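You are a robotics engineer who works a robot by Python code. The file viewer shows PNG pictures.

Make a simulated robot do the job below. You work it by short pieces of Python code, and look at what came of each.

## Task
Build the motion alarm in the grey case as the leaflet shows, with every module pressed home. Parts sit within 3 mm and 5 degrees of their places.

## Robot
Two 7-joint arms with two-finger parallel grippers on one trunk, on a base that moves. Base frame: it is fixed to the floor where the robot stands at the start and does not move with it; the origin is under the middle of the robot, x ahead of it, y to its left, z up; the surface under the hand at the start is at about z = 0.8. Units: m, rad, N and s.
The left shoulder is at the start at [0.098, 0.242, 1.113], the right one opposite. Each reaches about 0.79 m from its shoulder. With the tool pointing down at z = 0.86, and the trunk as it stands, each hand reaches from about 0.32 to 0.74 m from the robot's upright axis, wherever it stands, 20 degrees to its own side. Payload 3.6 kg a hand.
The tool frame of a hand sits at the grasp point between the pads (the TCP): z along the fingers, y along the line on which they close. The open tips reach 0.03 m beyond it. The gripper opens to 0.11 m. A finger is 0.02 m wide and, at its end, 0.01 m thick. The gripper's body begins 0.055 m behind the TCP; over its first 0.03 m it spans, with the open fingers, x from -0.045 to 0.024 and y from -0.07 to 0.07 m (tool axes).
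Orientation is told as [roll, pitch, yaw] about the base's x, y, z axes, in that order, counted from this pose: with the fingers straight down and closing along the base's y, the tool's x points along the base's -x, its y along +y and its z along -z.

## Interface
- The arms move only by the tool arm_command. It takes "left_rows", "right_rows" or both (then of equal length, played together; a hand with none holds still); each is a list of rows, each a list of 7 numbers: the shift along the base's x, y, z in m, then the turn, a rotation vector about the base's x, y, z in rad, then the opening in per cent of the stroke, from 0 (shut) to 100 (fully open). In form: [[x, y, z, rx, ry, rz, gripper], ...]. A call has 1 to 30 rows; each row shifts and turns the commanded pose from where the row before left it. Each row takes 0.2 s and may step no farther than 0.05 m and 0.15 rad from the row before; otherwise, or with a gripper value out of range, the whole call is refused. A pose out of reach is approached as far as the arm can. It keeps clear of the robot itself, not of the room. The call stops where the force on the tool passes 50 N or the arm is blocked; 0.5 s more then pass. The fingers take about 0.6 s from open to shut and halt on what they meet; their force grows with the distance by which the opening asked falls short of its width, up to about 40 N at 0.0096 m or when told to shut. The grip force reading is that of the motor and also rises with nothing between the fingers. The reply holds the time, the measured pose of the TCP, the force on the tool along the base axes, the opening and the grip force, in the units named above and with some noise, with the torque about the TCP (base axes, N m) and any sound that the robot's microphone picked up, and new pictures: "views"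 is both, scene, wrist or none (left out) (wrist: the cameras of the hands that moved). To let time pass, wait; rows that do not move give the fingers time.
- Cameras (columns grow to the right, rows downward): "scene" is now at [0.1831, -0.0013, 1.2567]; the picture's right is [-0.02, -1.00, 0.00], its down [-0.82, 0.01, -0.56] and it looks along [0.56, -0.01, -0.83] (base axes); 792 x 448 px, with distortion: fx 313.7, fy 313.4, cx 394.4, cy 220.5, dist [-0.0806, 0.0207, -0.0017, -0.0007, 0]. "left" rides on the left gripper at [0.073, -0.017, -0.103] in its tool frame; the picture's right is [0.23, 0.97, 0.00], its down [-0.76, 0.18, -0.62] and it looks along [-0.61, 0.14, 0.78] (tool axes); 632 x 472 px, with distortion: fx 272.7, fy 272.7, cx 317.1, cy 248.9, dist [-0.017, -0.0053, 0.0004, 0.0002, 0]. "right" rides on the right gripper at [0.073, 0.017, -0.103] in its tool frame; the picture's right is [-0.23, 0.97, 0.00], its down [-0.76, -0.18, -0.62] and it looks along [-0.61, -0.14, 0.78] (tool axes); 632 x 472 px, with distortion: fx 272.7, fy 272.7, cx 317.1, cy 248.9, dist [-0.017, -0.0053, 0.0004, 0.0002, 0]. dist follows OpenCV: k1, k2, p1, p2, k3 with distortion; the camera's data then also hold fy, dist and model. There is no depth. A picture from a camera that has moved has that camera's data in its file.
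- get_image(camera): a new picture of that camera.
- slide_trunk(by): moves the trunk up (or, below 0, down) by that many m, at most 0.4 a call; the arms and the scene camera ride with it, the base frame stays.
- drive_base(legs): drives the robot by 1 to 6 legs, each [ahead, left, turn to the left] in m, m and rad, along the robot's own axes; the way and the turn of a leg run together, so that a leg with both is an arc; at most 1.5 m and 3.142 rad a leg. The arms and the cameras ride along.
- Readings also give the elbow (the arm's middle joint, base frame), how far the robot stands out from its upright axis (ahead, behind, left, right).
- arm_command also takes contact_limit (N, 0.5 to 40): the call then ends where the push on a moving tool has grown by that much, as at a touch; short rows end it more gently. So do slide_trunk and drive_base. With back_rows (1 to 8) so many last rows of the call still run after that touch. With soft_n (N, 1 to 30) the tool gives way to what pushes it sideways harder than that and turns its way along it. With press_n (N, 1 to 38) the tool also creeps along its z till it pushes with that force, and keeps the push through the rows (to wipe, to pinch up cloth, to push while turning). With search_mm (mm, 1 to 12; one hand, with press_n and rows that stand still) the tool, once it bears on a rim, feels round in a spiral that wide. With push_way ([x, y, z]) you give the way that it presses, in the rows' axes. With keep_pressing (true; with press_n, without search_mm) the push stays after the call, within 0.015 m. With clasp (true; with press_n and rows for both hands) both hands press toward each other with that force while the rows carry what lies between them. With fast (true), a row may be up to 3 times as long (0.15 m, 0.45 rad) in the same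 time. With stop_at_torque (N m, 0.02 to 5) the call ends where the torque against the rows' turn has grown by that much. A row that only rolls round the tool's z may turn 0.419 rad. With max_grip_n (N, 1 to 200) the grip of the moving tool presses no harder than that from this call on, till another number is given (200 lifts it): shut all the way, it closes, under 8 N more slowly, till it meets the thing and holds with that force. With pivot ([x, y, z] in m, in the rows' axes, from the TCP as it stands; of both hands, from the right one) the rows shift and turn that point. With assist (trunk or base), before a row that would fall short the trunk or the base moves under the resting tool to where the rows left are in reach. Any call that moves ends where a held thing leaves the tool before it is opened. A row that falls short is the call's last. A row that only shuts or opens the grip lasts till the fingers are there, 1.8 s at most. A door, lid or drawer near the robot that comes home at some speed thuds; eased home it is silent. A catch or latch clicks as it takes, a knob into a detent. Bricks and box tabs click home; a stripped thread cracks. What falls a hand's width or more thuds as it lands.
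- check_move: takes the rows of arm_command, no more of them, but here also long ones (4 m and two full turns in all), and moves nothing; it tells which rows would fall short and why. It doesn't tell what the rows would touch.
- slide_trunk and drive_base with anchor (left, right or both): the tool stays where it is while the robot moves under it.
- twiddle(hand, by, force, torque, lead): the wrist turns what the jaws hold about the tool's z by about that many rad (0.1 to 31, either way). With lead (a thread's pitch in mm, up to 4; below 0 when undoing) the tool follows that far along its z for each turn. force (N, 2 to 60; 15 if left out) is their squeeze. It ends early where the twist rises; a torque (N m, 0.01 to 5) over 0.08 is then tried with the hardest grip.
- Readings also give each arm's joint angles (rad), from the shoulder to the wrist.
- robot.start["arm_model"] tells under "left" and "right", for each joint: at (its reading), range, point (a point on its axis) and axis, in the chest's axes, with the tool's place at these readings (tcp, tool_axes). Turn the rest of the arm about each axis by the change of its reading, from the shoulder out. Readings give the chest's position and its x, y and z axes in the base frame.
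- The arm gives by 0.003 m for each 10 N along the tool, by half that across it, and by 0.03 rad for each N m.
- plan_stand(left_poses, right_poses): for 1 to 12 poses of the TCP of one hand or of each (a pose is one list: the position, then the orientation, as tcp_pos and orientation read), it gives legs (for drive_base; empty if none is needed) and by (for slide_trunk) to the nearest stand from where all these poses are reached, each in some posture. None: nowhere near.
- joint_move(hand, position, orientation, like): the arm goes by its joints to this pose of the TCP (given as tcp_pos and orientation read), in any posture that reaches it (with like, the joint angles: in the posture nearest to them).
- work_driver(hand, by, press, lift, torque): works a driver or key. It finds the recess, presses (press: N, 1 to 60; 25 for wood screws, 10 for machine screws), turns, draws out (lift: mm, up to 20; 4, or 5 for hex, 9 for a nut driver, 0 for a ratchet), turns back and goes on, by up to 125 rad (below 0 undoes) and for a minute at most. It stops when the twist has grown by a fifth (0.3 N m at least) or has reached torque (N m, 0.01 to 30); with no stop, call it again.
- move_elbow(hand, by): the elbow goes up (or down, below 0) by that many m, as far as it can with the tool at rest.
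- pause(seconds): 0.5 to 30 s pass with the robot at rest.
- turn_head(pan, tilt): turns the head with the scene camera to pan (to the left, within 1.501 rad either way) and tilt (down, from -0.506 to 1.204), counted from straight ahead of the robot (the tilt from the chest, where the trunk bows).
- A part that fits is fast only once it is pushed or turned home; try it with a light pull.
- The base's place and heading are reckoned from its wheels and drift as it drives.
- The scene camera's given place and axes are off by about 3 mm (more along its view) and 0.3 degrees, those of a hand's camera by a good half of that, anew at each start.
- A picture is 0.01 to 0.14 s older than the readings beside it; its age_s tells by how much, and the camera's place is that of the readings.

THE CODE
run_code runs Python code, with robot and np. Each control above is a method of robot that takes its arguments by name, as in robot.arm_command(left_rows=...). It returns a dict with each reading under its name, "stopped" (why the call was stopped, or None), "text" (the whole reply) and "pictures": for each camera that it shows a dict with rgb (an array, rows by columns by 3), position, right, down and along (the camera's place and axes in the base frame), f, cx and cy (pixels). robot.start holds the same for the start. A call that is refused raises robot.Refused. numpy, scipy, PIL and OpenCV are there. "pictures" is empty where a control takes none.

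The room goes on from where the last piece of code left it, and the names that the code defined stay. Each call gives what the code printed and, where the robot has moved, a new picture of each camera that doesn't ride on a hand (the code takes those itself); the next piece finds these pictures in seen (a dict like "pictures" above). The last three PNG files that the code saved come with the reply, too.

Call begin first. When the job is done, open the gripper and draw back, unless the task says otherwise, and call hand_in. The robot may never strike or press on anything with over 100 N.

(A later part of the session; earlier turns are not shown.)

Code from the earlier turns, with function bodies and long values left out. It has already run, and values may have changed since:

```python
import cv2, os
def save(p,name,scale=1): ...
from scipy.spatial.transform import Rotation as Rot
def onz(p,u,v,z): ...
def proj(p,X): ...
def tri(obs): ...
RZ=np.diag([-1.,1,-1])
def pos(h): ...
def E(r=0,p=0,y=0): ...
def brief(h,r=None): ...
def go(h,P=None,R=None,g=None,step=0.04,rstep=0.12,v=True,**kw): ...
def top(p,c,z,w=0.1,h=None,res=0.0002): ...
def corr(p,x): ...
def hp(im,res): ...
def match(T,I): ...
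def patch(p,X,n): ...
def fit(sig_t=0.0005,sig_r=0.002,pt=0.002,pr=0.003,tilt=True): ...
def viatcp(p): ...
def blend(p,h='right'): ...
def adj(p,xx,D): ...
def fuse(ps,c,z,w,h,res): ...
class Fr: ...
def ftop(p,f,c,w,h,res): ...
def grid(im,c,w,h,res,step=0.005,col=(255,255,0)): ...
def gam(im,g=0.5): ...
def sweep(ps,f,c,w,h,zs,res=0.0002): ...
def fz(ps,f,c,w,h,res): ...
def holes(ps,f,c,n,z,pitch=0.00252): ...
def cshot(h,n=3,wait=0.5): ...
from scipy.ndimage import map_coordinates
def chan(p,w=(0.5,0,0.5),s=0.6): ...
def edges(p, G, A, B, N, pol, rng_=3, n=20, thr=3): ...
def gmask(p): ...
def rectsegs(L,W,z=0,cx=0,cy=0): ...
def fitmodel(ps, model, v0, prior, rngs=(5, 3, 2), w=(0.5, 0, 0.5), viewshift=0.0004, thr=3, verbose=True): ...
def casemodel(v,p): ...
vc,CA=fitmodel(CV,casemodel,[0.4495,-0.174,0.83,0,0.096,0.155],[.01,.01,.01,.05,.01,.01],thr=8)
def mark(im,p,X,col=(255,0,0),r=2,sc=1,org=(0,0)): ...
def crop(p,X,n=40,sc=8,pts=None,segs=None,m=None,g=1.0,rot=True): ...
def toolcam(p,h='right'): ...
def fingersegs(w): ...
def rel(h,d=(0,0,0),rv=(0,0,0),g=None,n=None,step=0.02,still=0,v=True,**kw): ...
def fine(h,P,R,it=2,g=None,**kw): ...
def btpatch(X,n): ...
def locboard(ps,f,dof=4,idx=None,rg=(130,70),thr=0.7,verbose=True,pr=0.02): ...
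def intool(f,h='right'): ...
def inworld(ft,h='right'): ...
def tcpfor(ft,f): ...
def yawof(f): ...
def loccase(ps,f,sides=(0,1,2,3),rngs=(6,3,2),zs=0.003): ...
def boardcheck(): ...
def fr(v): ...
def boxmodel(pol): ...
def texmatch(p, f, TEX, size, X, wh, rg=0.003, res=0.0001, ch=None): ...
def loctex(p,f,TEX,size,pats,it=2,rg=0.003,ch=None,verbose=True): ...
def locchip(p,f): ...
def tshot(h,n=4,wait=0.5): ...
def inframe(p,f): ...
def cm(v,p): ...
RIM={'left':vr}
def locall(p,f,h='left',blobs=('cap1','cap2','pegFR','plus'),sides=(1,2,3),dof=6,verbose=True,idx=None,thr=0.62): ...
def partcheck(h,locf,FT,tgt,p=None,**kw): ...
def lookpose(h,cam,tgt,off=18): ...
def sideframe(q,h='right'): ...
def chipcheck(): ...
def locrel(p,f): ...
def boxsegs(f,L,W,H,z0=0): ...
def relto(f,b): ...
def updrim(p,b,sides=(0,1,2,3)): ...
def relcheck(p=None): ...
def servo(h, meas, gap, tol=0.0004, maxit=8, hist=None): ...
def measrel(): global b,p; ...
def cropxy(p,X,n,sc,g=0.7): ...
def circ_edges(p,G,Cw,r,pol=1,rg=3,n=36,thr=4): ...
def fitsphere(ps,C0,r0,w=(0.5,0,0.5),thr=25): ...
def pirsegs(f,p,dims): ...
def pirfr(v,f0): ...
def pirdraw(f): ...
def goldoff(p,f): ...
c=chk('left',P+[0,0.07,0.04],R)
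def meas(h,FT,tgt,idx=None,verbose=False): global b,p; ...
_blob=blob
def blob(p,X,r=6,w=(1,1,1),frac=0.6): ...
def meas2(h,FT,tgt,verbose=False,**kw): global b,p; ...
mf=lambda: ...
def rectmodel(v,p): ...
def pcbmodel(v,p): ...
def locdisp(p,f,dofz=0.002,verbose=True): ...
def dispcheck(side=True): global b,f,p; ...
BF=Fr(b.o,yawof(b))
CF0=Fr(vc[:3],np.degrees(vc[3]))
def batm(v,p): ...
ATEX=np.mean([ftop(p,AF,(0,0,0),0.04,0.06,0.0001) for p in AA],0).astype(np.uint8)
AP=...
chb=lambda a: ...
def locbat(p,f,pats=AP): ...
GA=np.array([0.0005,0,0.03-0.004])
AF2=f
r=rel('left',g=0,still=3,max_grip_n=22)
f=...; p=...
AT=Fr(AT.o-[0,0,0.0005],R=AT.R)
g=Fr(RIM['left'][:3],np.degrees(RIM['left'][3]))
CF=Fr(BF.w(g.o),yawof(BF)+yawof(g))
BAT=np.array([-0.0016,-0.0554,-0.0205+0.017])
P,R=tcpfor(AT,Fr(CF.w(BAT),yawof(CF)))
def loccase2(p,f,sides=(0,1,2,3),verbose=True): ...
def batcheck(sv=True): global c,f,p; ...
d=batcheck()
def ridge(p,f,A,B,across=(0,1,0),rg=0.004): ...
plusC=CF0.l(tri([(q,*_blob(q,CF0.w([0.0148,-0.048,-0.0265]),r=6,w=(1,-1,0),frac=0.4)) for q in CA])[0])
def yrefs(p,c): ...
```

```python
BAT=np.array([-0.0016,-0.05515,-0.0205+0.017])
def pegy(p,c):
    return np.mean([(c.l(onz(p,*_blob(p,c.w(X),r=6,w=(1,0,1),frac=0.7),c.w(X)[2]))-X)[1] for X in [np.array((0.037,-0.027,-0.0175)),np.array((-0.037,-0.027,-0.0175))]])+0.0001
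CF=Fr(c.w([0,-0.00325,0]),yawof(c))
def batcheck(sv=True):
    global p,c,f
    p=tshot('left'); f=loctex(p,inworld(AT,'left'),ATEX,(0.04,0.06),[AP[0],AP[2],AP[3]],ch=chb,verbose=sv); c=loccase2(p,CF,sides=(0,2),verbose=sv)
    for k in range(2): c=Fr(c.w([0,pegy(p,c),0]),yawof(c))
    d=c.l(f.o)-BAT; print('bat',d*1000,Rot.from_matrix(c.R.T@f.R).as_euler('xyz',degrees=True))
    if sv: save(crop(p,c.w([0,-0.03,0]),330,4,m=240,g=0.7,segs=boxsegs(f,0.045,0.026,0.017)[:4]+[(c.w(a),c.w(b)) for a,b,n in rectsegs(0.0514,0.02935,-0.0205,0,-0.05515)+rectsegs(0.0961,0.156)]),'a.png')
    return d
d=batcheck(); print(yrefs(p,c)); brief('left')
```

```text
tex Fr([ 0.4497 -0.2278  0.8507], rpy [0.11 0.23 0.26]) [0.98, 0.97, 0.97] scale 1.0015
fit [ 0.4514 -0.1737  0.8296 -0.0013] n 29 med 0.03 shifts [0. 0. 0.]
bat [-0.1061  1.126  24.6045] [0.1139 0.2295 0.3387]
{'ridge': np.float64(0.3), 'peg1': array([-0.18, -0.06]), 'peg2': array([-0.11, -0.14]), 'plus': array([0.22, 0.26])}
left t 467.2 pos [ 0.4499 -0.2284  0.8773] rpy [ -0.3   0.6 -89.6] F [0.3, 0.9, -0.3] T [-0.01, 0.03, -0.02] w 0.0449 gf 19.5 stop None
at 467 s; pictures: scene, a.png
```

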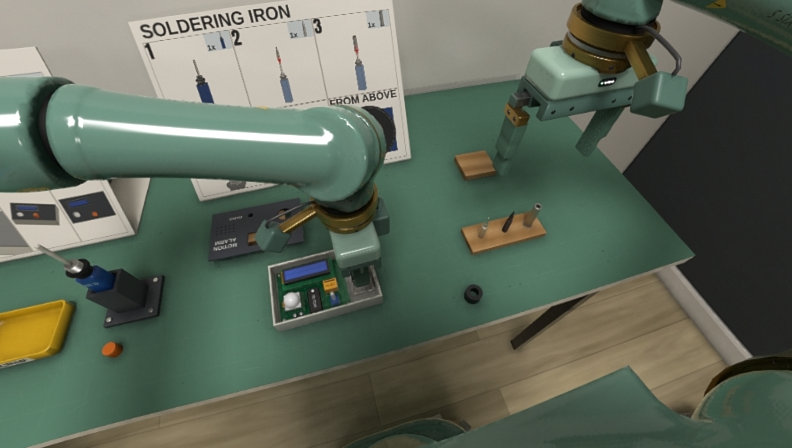

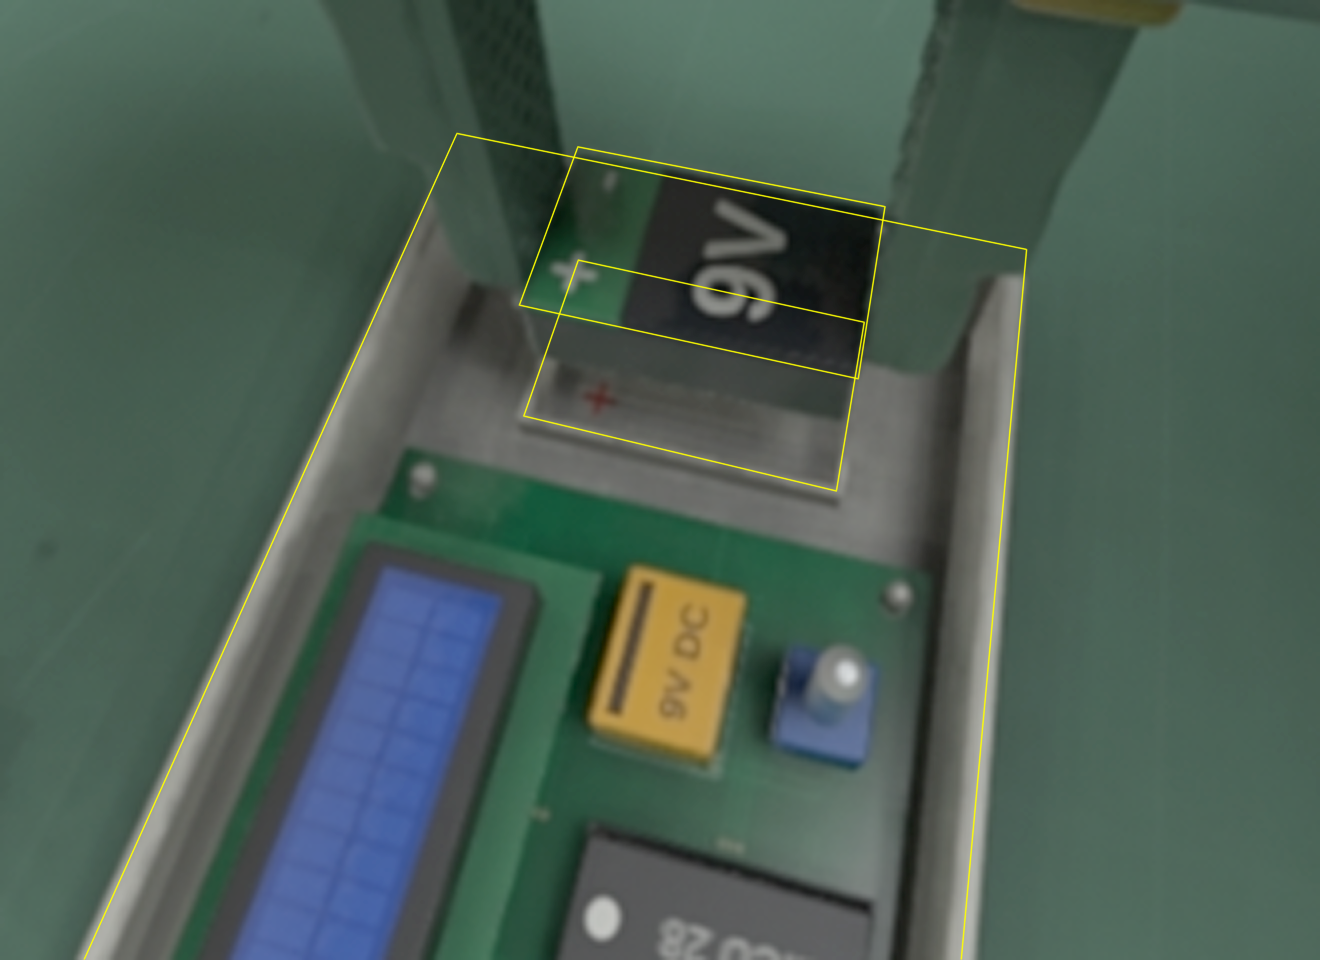

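```python
rel('left',(0.0001,-0.0011,-0.021),rv=(0,0,-0.005),n=6,still=1,contact_limit=3)
d=servo('left',lambda: batcheck(False),0.002,tol=0.00035,hist=[np.array([0,0,0.0036])])
if d is not None:
    rel('left',n=8,press_n=6)
d=batcheck()
```

```text
left t 468.9 pos [ 0.4496 -0.2282  0.8569] rpy [ -0.3   0.6 -89.6] F [-0.4, -0.1, -0.3] T [0.05, -0.02, 0.01] w 0.0449 gf 20.0 stop None
    ["left joints allow a turn about the tool's z of: [4.189, -3.316]"]
bat [-0.7843  0.1184  4.3974] [0.1138 0.2295 0.3156]
  servo 0 [-0.78  0.12  4.4 ]
bat [-0.2576  0.2111  1.7311] [0.1139 0.2295 0.3567]
  servo 1 [-0.26  0.21  1.73]
left t 472.2 pos [ 0.4483 -0.2278  0.8501] rpy [ -0.3   0.5 -89.6] F [1.3, -1.3, 4.6] T [-0.06, -0.02, -0.01] w 0.0449 gf 20.3 stop None
    ["left joints allow a turn about the tool's z of: [3.84, -3.316]"]
tex Fr([ 0.4481 -0.2272  0.8235], rpy [-0.    0.23  0.29]) [0.98, 0.97, 0.97] scale 1.0012
fit [ 0.4497 -0.1737  0.8289 -0.0026] n 28 med 0.034 shifts [0. 0. 0.]
bat [ 0.1051 -0.3791 -1.9388] [-0.0006  0.2292  0.4432]
at 473 s; pictures: scene, a.png
```

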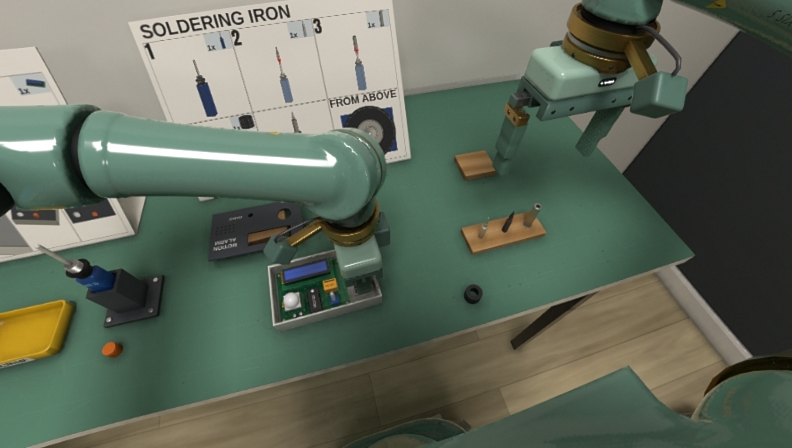

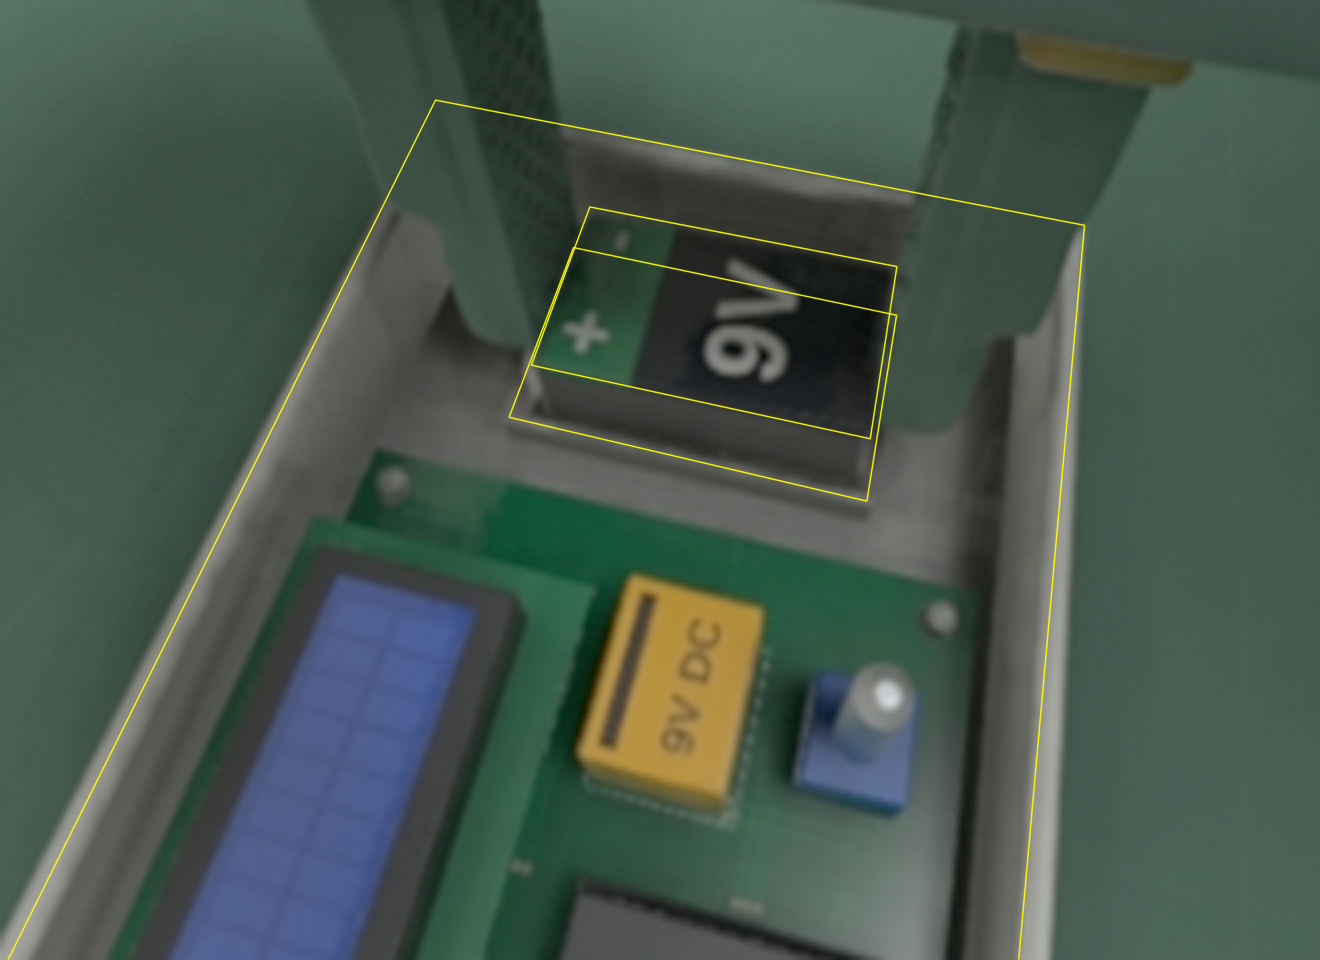

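```python
rel('left',n=8,press_n=12); d=batcheck()
```

```text
left t 474.5 pos [ 0.4491 -0.228   0.8457] rpy [ -0.1   0.2 -89.6] F [-0.3, 0.1, 10.7] T [-0.01, -0.09, 0.04] w 0.0449 gf 19.8 stop None
    ["left joints allow a turn about the tool's z of: [3.84, -3.142]", 'heard: snap']
tex Fr([ 0.449  -0.2276  0.8191], rpy [-0.23 -0.    0.27]) [0.98, 0.97, 0.97] scale 1.0014
fit [ 0.4507 -0.1706  0.829  -0.0021] n 28 med 0.055 shifts [0. 0. 0.]
bat [ 0.015  -0.2147 -6.419 ] [-0.2292 -0.0007  0.3897]
at 475 s; pictures: scene, a.png
```

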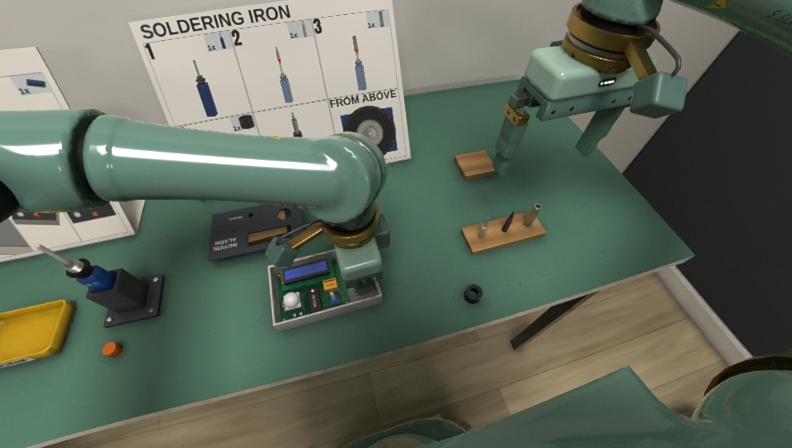

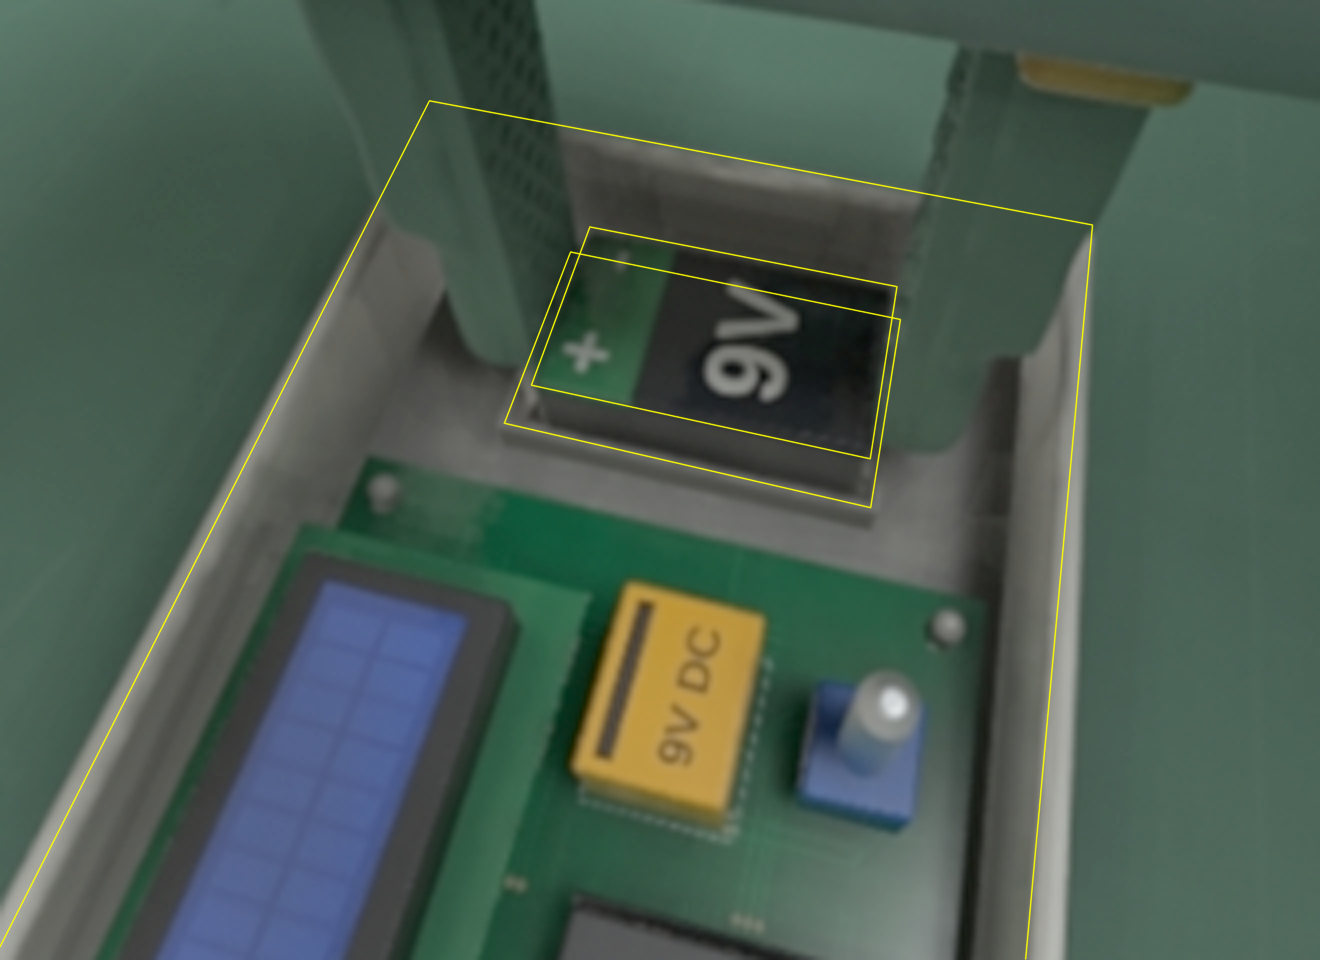

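```python
rel('left',(0,0,0.002),n=1,still=1,v=False)
rel('left',g=46,still=2)
rel('left',(0,0,0.014),n=4,v=False)
rel('left',g=0,still=3,max_grip_n=10)
rel('left',n=10,press_n=18)
rel('left',(0,0,0.06),n=7)
go('left',(0.44,-0.15,0.98),E(0,0,-45),g=100,v=False); go('left',(0.38,0.05,1.06),E(),v=False); go('left',(0.36,0.25,1.08),E(),v=False)
go('right',(0.45,-0.25,0.98),E(),v=False)
IV=[]
for yaw,off,z in [(0,0.02,0.905),(70,0.015,0.91),(-70,0.015,0.91)]:
    go('right',CF.o*[1,1,0]+E(0,0,yaw).apply([off,0,0])+[0,0,z],E(0,0,yaw),rstep=0.14); IV.append(cshot('right'))
vc2,IA=fitmodel(IV,casemodel,[0.4507,-0.172,0.8297,-0.002,0.096,0.156],[.01,.01,.01,.05,.0003,.0003],thr=8); CF=Fr(vc2[:3],np.degrees(vc2[3])); print(CF)
save(crop(IA[0],CF.o,330,4,m=240,g=0.75),'a.png')
SH0=np.array([-0.029,-0.0104,0.013]); print('shaft',CF.l(tri([(q,*_blob(q,CF.w(SH0),r=5,w=(1,0,1),frac=0.75)) for q in IA])[0]))
save(np.hstack([crop(q,CF.w(SH0-[0,0,0.008]),50,10,g=0.75,pts=CF.w([SH0,SH0-[0,0,0.003],SH0-[0,0,0.025]])) for q in IA]),'b.png')
```

```text
left t 477.0 pos [ 0.4493 -0.2282  0.8457] rpy [ -0.2   0.5 -89.6] F [-0.8, 0.3, -0.7] T [0.0, -0.01, 0.0] w 0.0509 gf 0.0 stop None
    ["left joints allow a turn about the tool's z of: [3.84, -3.316]"]
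left t 482.0 pos [ 0.4478 -0.226   0.8572] rpy [ -0.2   0.6 -90.1] F [-0.6, 0.1, -0.2] T [0.0, -0.01, 0.0] w 0.0001 gf 0.0 stop None
    ["left joints allow a turn about the tool's z of: [4.189, -3.316]"]
left t 484.2 pos [ 0.4485 -0.2275  0.8494] rpy [  0.    0.5 -90.1] F [-1.7, 3.5, 16.5] T [0.01, -0.03, 0.03] w 0.0001 gf 0.2 stop None
    ["left joints allow a turn about the tool's z of: [3.84, -3.142]"]
left t 486.0 pos [ 0.4508 -0.2278  0.9042] rpy [ -0.2   0.6 -90.1] F [-0.4, 0.0, 0.1] T [-0.01, 0.06, 0.02] w 0.0001 gf 0.0 stop None
    ["left joints allow a turn about the tool's z of: [4.189, -3.142]"]
right t 493.5 pos [ 0.4753 -0.1749  0.9064] rpy [-0.2  0.2 -0.4] F [0.3, -0.6, 0.0] T [0.0, 0.01, -0.05] w 0.1102 gf 0.1 stop None
    ["right joints allow a turn about the tool's z of: [1.745, -5.76]"]
right t 496.2 pos [ 0.4549 -0.1606  0.9093] rpy [ 0.1 -0.1 70.1] F [0.2, 0.6, 0.2] T [-0.01, -0.04, 0.01] w 0.1102 gf 0.0 stop None
    ["right joints allow a turn about the tool's z of: [2.793, -4.538]"]
right t 500.7 pos [ 0.4574 -0.1864  0.9095] rpy [ -0.3   0.2 -70.2] F [0.0, -0.2, -0.2] T [-0.01, 0.03, 0.01] w 0.1102 gf 0.1 stop None
    ["right joints allow a turn about the tool's z of: [0.524, -6.283]"]
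fit [ 0.4503 -0.1717  0.8292  0.0006  0.096   0.156 ] n 224 med 0.049 shifts [0.0004 0.0002 0.0005]
Fr([ 0.4503 -0.1717  0.8292], rpy [0.   0.   0.03])
shaft [-0.029  -0.0099  0.0111]
at 501 s; pictures: scene, a.png, b.png
```

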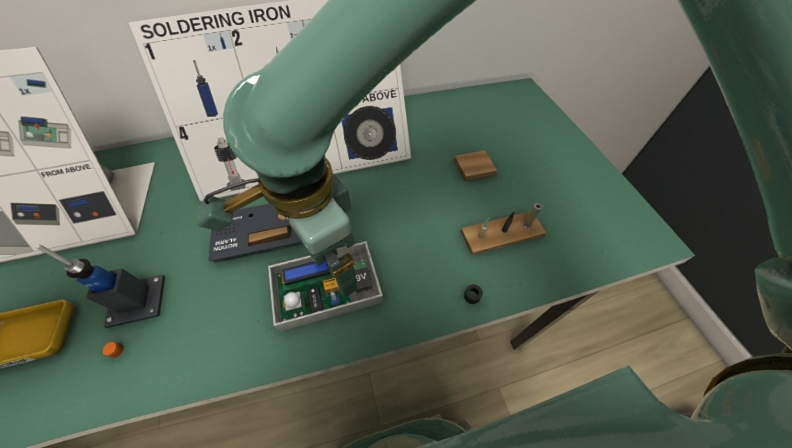

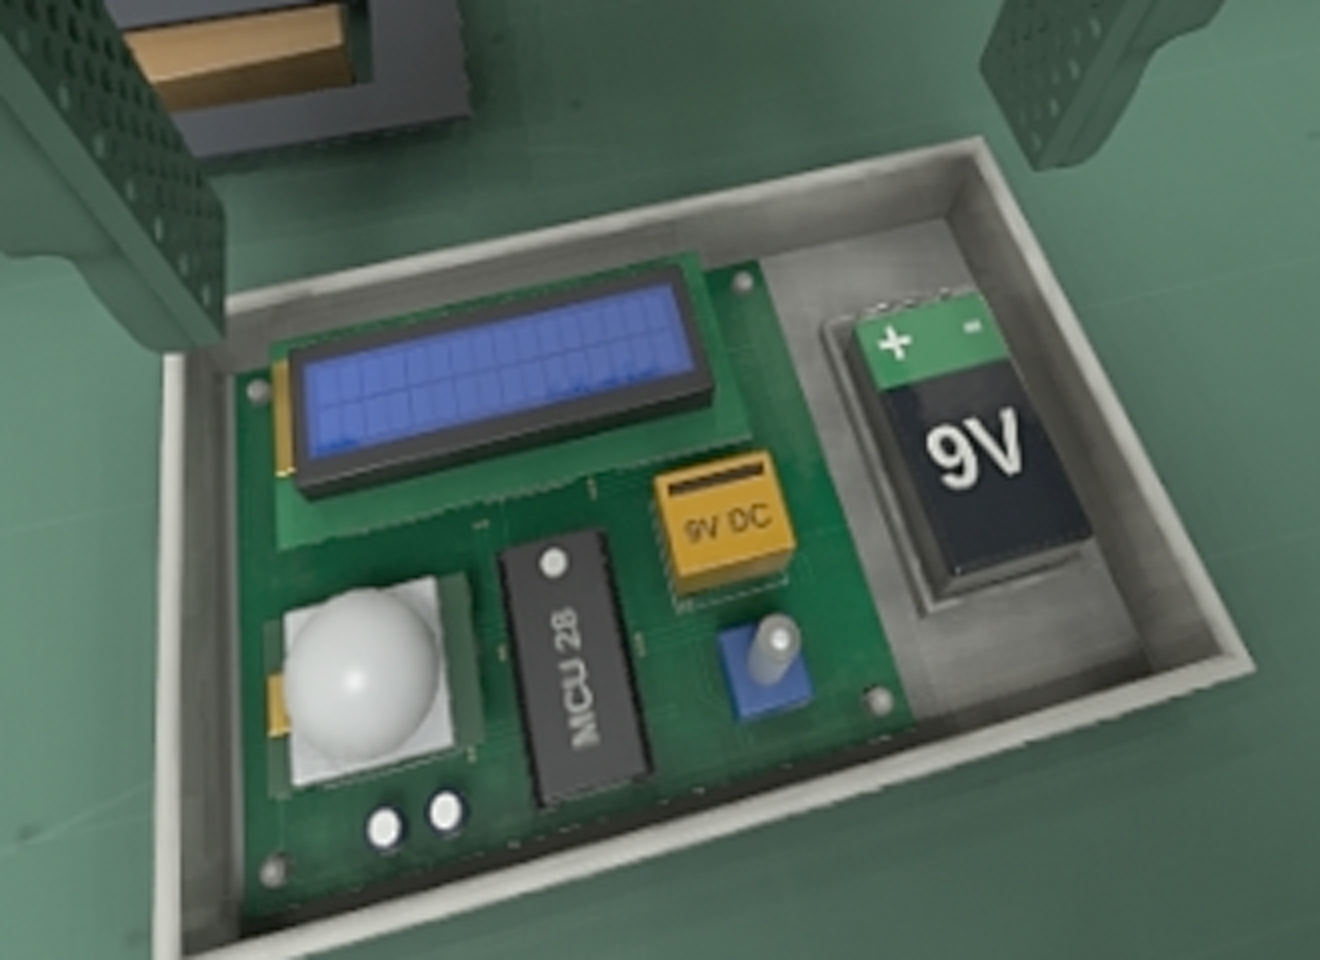

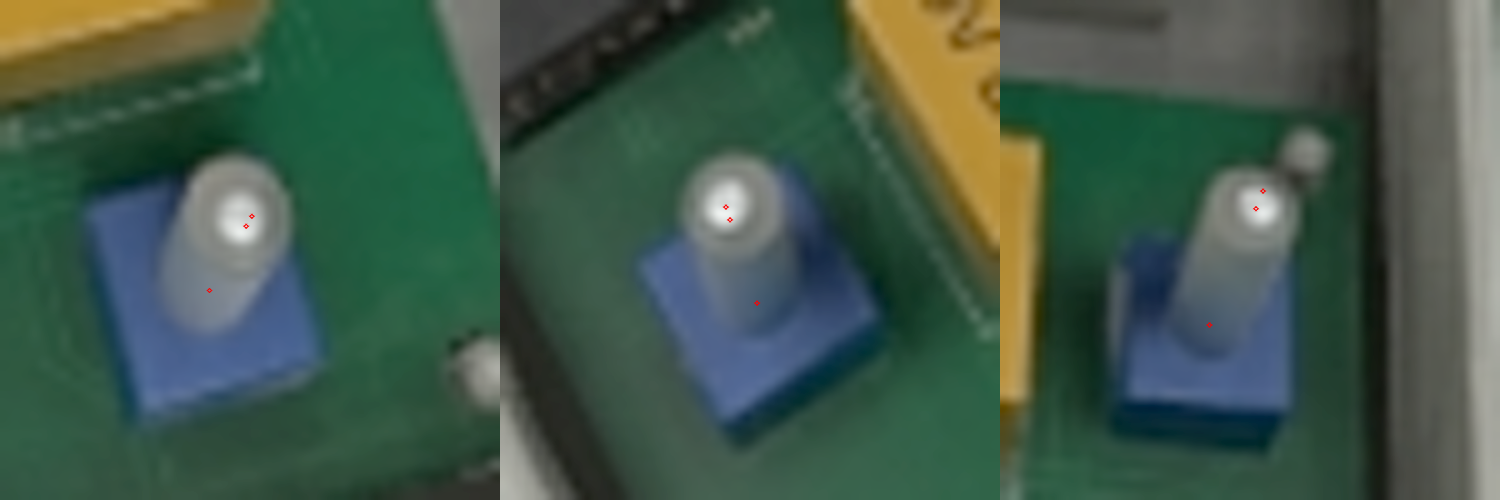

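```python
go('right',(0.52,-0.15,0.95),E(0,0,0),rstep=0.14,v=False)
lc=np.array([0.585,-0.083,0]); DL=[]
for yaw,off,z in [(0,0.02,0.915),(80,0.025,0.92),(-45,0.02,0.92),(-92,0.03,0.92)]:
    go('right',lc+E(0,0,yaw).apply([off,0,0])+[0,0,z],E(0,0,yaw),rstep=0.14); DL.append(cshot('right'))
ims=[grid(gam(top(p,lc,0.82,0.19,0.13,0.00025),0.7),lc,0.19,0.13,0.00025,step=0.01) for p in DL]
save(np.vstack([np.hstack(ims[:2]),np.hstack(ims[2:])]),'a.png')
```

```text
right t 504.4 pos [ 0.6068 -0.0858  0.9157] rpy [-0.1 -0.1  0.3] F [-0.4, 0.7, 0.3] T [-0.02, -0.01, -0.02] w 0.1102 gf 0.1 stop None
    ["right joints allow a turn about the tool's z of: [1.571, -4.712]"]
right t 507.2 pos [ 0.589  -0.058   0.9194] rpy [-0.1 -0.1 80.1] F [-0.3, -0.4, 0.2] T [0.03, 0.01, 0.04] w 0.1102 gf 0.0 stop None
    ["right joints allow a turn about the tool's z of: [2.793, -3.316]"]
right t 511.3 pos [ 0.5983 -0.095   0.9181] rpy [ -0.1   0.3 -45. ] F [0.5, 0.4, -0.4] T [-0.04, 0.02, 0.03] w 0.1102 gf 0.0 stop None
    ["right joints allow a turn about the tool's z of: [0.873, -5.585]"]
right t 513.5 pos [ 0.5839 -0.1124  0.9186] rpy [ -0.2  -0.4 -92.4] F [0.4, -0.6, 0.7] T [0.0, 0.06, 0.01] w 0.1102 gf 0.1 stop None
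    ["right joints allow a turn about the tool's z of: [0.0, -6.283]"]
at 514 s; pictures: scene, a.png
```

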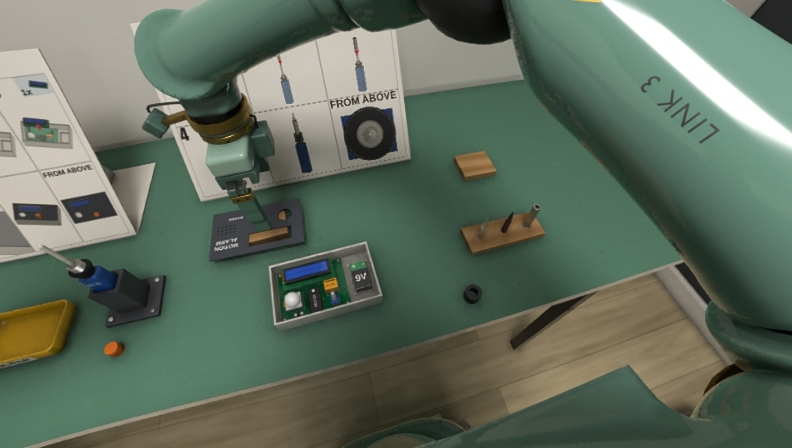

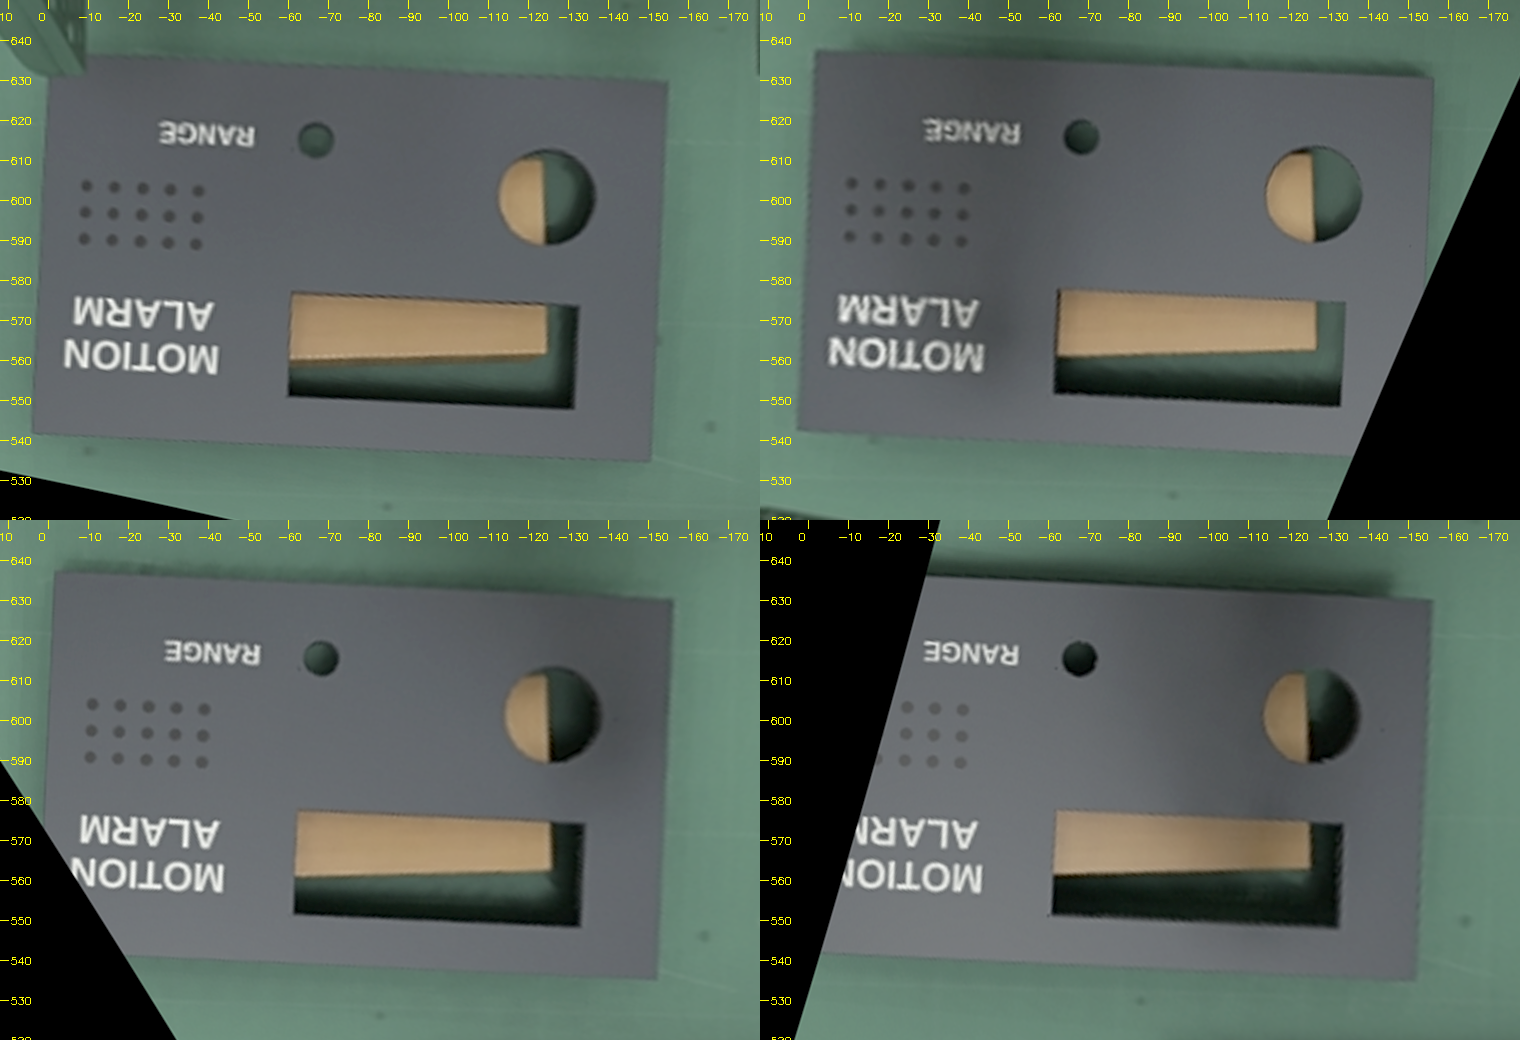

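```python
vl,DLA=fitmodel(DL,boxmodel(1),[0.586,-0.0765,0.819,np.radians(177.5),0.096,0.156],[.003,.003,.003,.05,.0002,.0002],rngs=(5,2,2),w=(0.5,-1,0.5),thr=4)
LF=Fr(vl[:3],np.degrees(vl[3])); print(LF)
LTEX=np.median([ftop(q,LF,(0,0,0),0.17,0.11,0.0001) for q in DLA[:3]],0).astype(np.uint8)
save(grid(gam(cv2.resize(LTEX,None,fx=0.8,fy=0.8,interpolation=cv2.INTER_AREA),0.7),(0,0,0),0.17,0.11,0.000125),'a.png')
go('right',(0.56,-0.14,0.95),E(0,0,0),rstep=0.14,v=False)
Pv,Rv=lookpose('right',(0.60,-0.35,0.875),(0.585,-0.15,0.815),off=24); print(Pv,Rv.as_euler('xyz',degrees=True)); Rt=Rv.as_matrix()@RZ
print([Pv+Rt@np.array(v) for v in [(0,0.065,0.03),(0,-0.065,0.03),(0.024,0.07,-0.055),(0.024,-0.07,-0.055),(0.073,0.017,-0.103),(0,0,-0.25)]])
```

```text
fit [ 0.5863 -0.0764  0.819   3.0953  0.096   0.1559] n 219 med 0.05 shifts [0.0002 0.0006 0.0001]
Fr([ 0.5863 -0.0764  0.819 ], rpy [  0.     0.   177.35])
[ 0.6076 -0.2234  0.8633] [  0.     -49.3449  94.2892]
[array([ 0.541 , -0.2055,  0.8437]), array([ 0.6707, -0.1958,  0.8437]), array([ 0.542 , -0.2858,  0.8809]), array([ 0.6816, -0.2753,  0.8809]), array([ 0.6  , -0.35 ,  0.875]), array([ 0.6217, -0.4125,  1.0262])]
at 517 s; pictures: scene, a.png
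```

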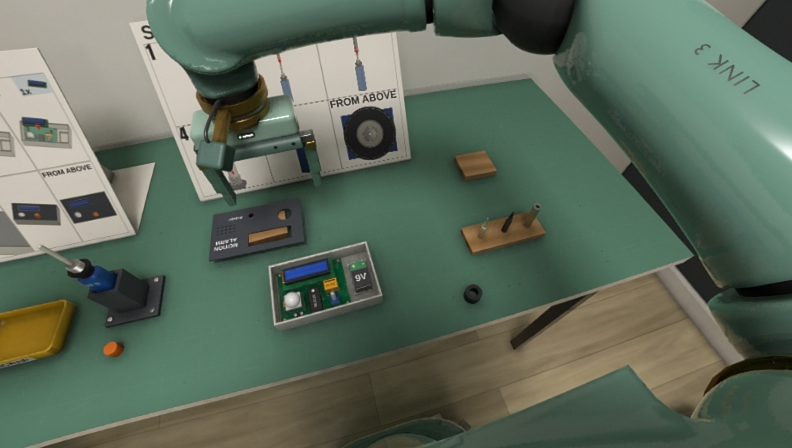

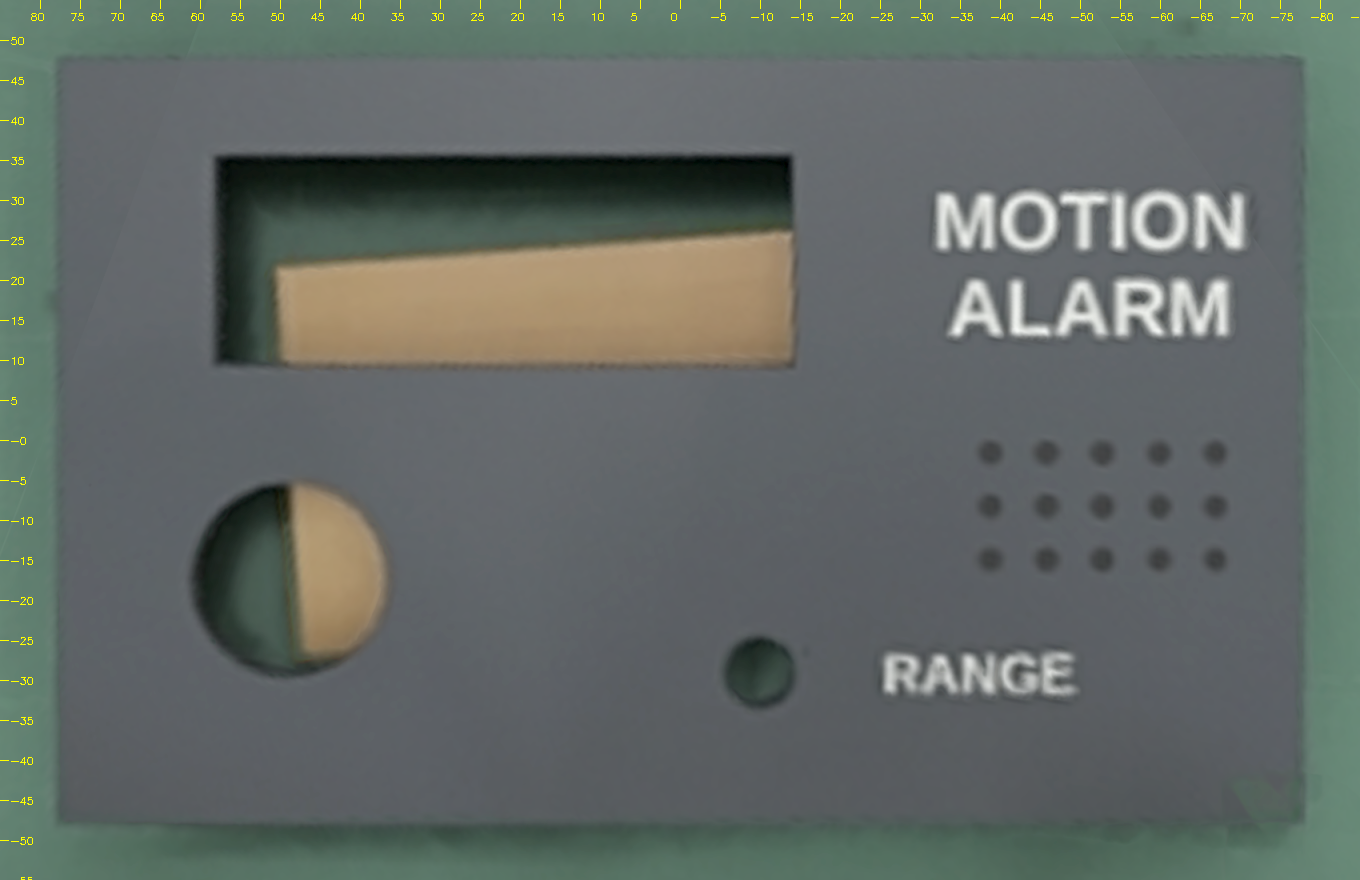

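```python
Pv,Rv=lookpose('right',(0.59,-0.35,0.875),(0.585,-0.15,0.815),off=24)
go('right',(0.56,-0.24,0.96),E(0,0,90),rstep=0.14,v=False); go('right',Pv+[0,-0.02,0.05],Rv,v=False); go('right',Pv,Rv,step=0.02)
q=cshot('right'); 
save(np.vstack([crop(q,LF.w([0,0.078,0]),170,8,m=60,g=0.6,segs=[(LF.w([-0.048,0.078,z]),LF.w([-0.02,0.078,z])) for z in (0,-0.003,-0.008)]),crop(q,LF.w([0,0.078,0]),170,8,m=60,g=0.6)]),'a.png')
```

```text
right t 522.8 pos [ 0.6038 -0.2265  0.8631] rpy [  0.2 -48.9  91.1] F [0.6, -0.2, 0.5] T [0.01, 0.02, 0.02] w 0.1102 gf 0.0 stop None
    ["right joints allow a turn about the tool's z of: [4.189, -2.618]"]
at 523 s; pictures: scene, a.png
```

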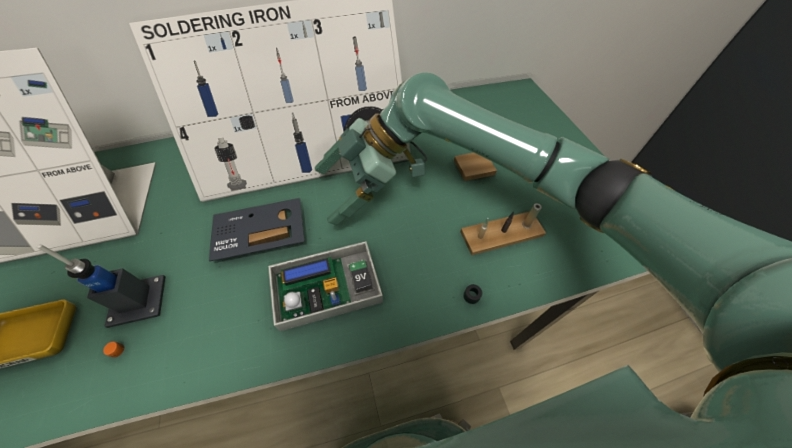

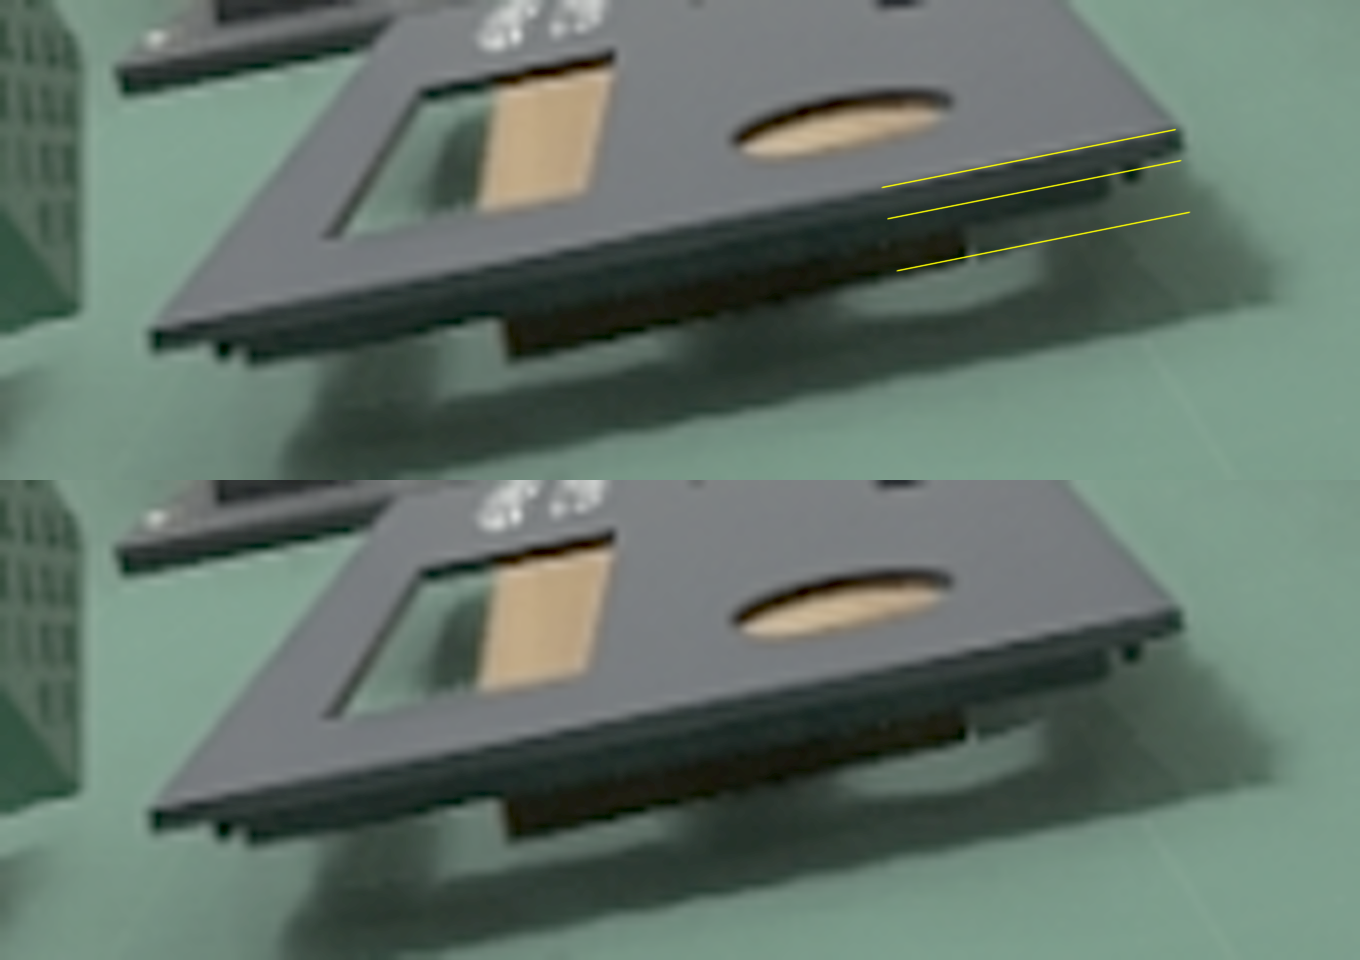

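```python
go('right',Pv+[0,-0.02,0.07],Rv,step=0.02,v=False)
R=E(0,0,yawof(LF)-90); GL=np.array([0,0,0.03-0.0036])
go('right',LF.w(GL)+[0,-0.06,0.09],R,g=100,v=False); go('right',LF.w(GL)+[0,0,0.04],R,step=0.025,v=False); fine('right',LF.w(GL)+[0,0,0.008],R,step=0.012)
def lidsegs(f,p,sides=(0,2,3)):
    c=f.l(p['position']); S=[]
    for i,(a,b,n) in enumerate(rectsegs(0.096,0.156)):
        a=a.copy();b=b.copy()
        if i in (0,2): (a if a[1]<0 else b)[1]=0.014
        S.append((f.w(a),f.w(b),f.R@n,1) if i in sides else None)
    return S
def loclid(p,f,zs=0.002,verbose=True):
    mk=lambda v: Fr(f.w(v[:3]),R=f.R@E(0,0,np.degrees(v[3])).as_matrix())
    v,_=fitmodel([p],lambda v,p: lidsegs(mk(v),p),[0,0,0,0],[.003,.003,zs,.03],rngs=(5,2,2),w=(0.5,-1,0.5),thr=3,viewshift=1e-7,verbose=verbose); return mk(v)
def liddraw(f): return [(f.w(a),f.w(b)) for a,b,n in rectsegs(0.096,0.156)+rectsegs(0.026,0.0722,0,0.0225,0.0219)]
p=tshot('right'); f=loclid(p,LF); d=f.l(pos('right')); print(d*1000); save(crop(p,f.w([0,0.035,0]),380,3,m=300,g=0.7,segs=liddraw(f)),'a.png')
```

```text
right t 530.4 pos [ 0.5854 -0.0769  0.8543] rpy [ 0.2  0.  87.6] F [0.4, 0.7, 0.1] T [-0.02, 0.03, 0.0] w 0.1102 gf 0.1 stop None
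    ["right joints allow a turn about the tool's z of: [3.142, -3.142]"]
fit [ 0.0019  0.0014  0.0008 -0.0012] n 60 med 0.074 shifts [0. 0. 0.]
[-1.0431 -0.7693 34.4252]
at 531 s; pictures: scene, a.png
```

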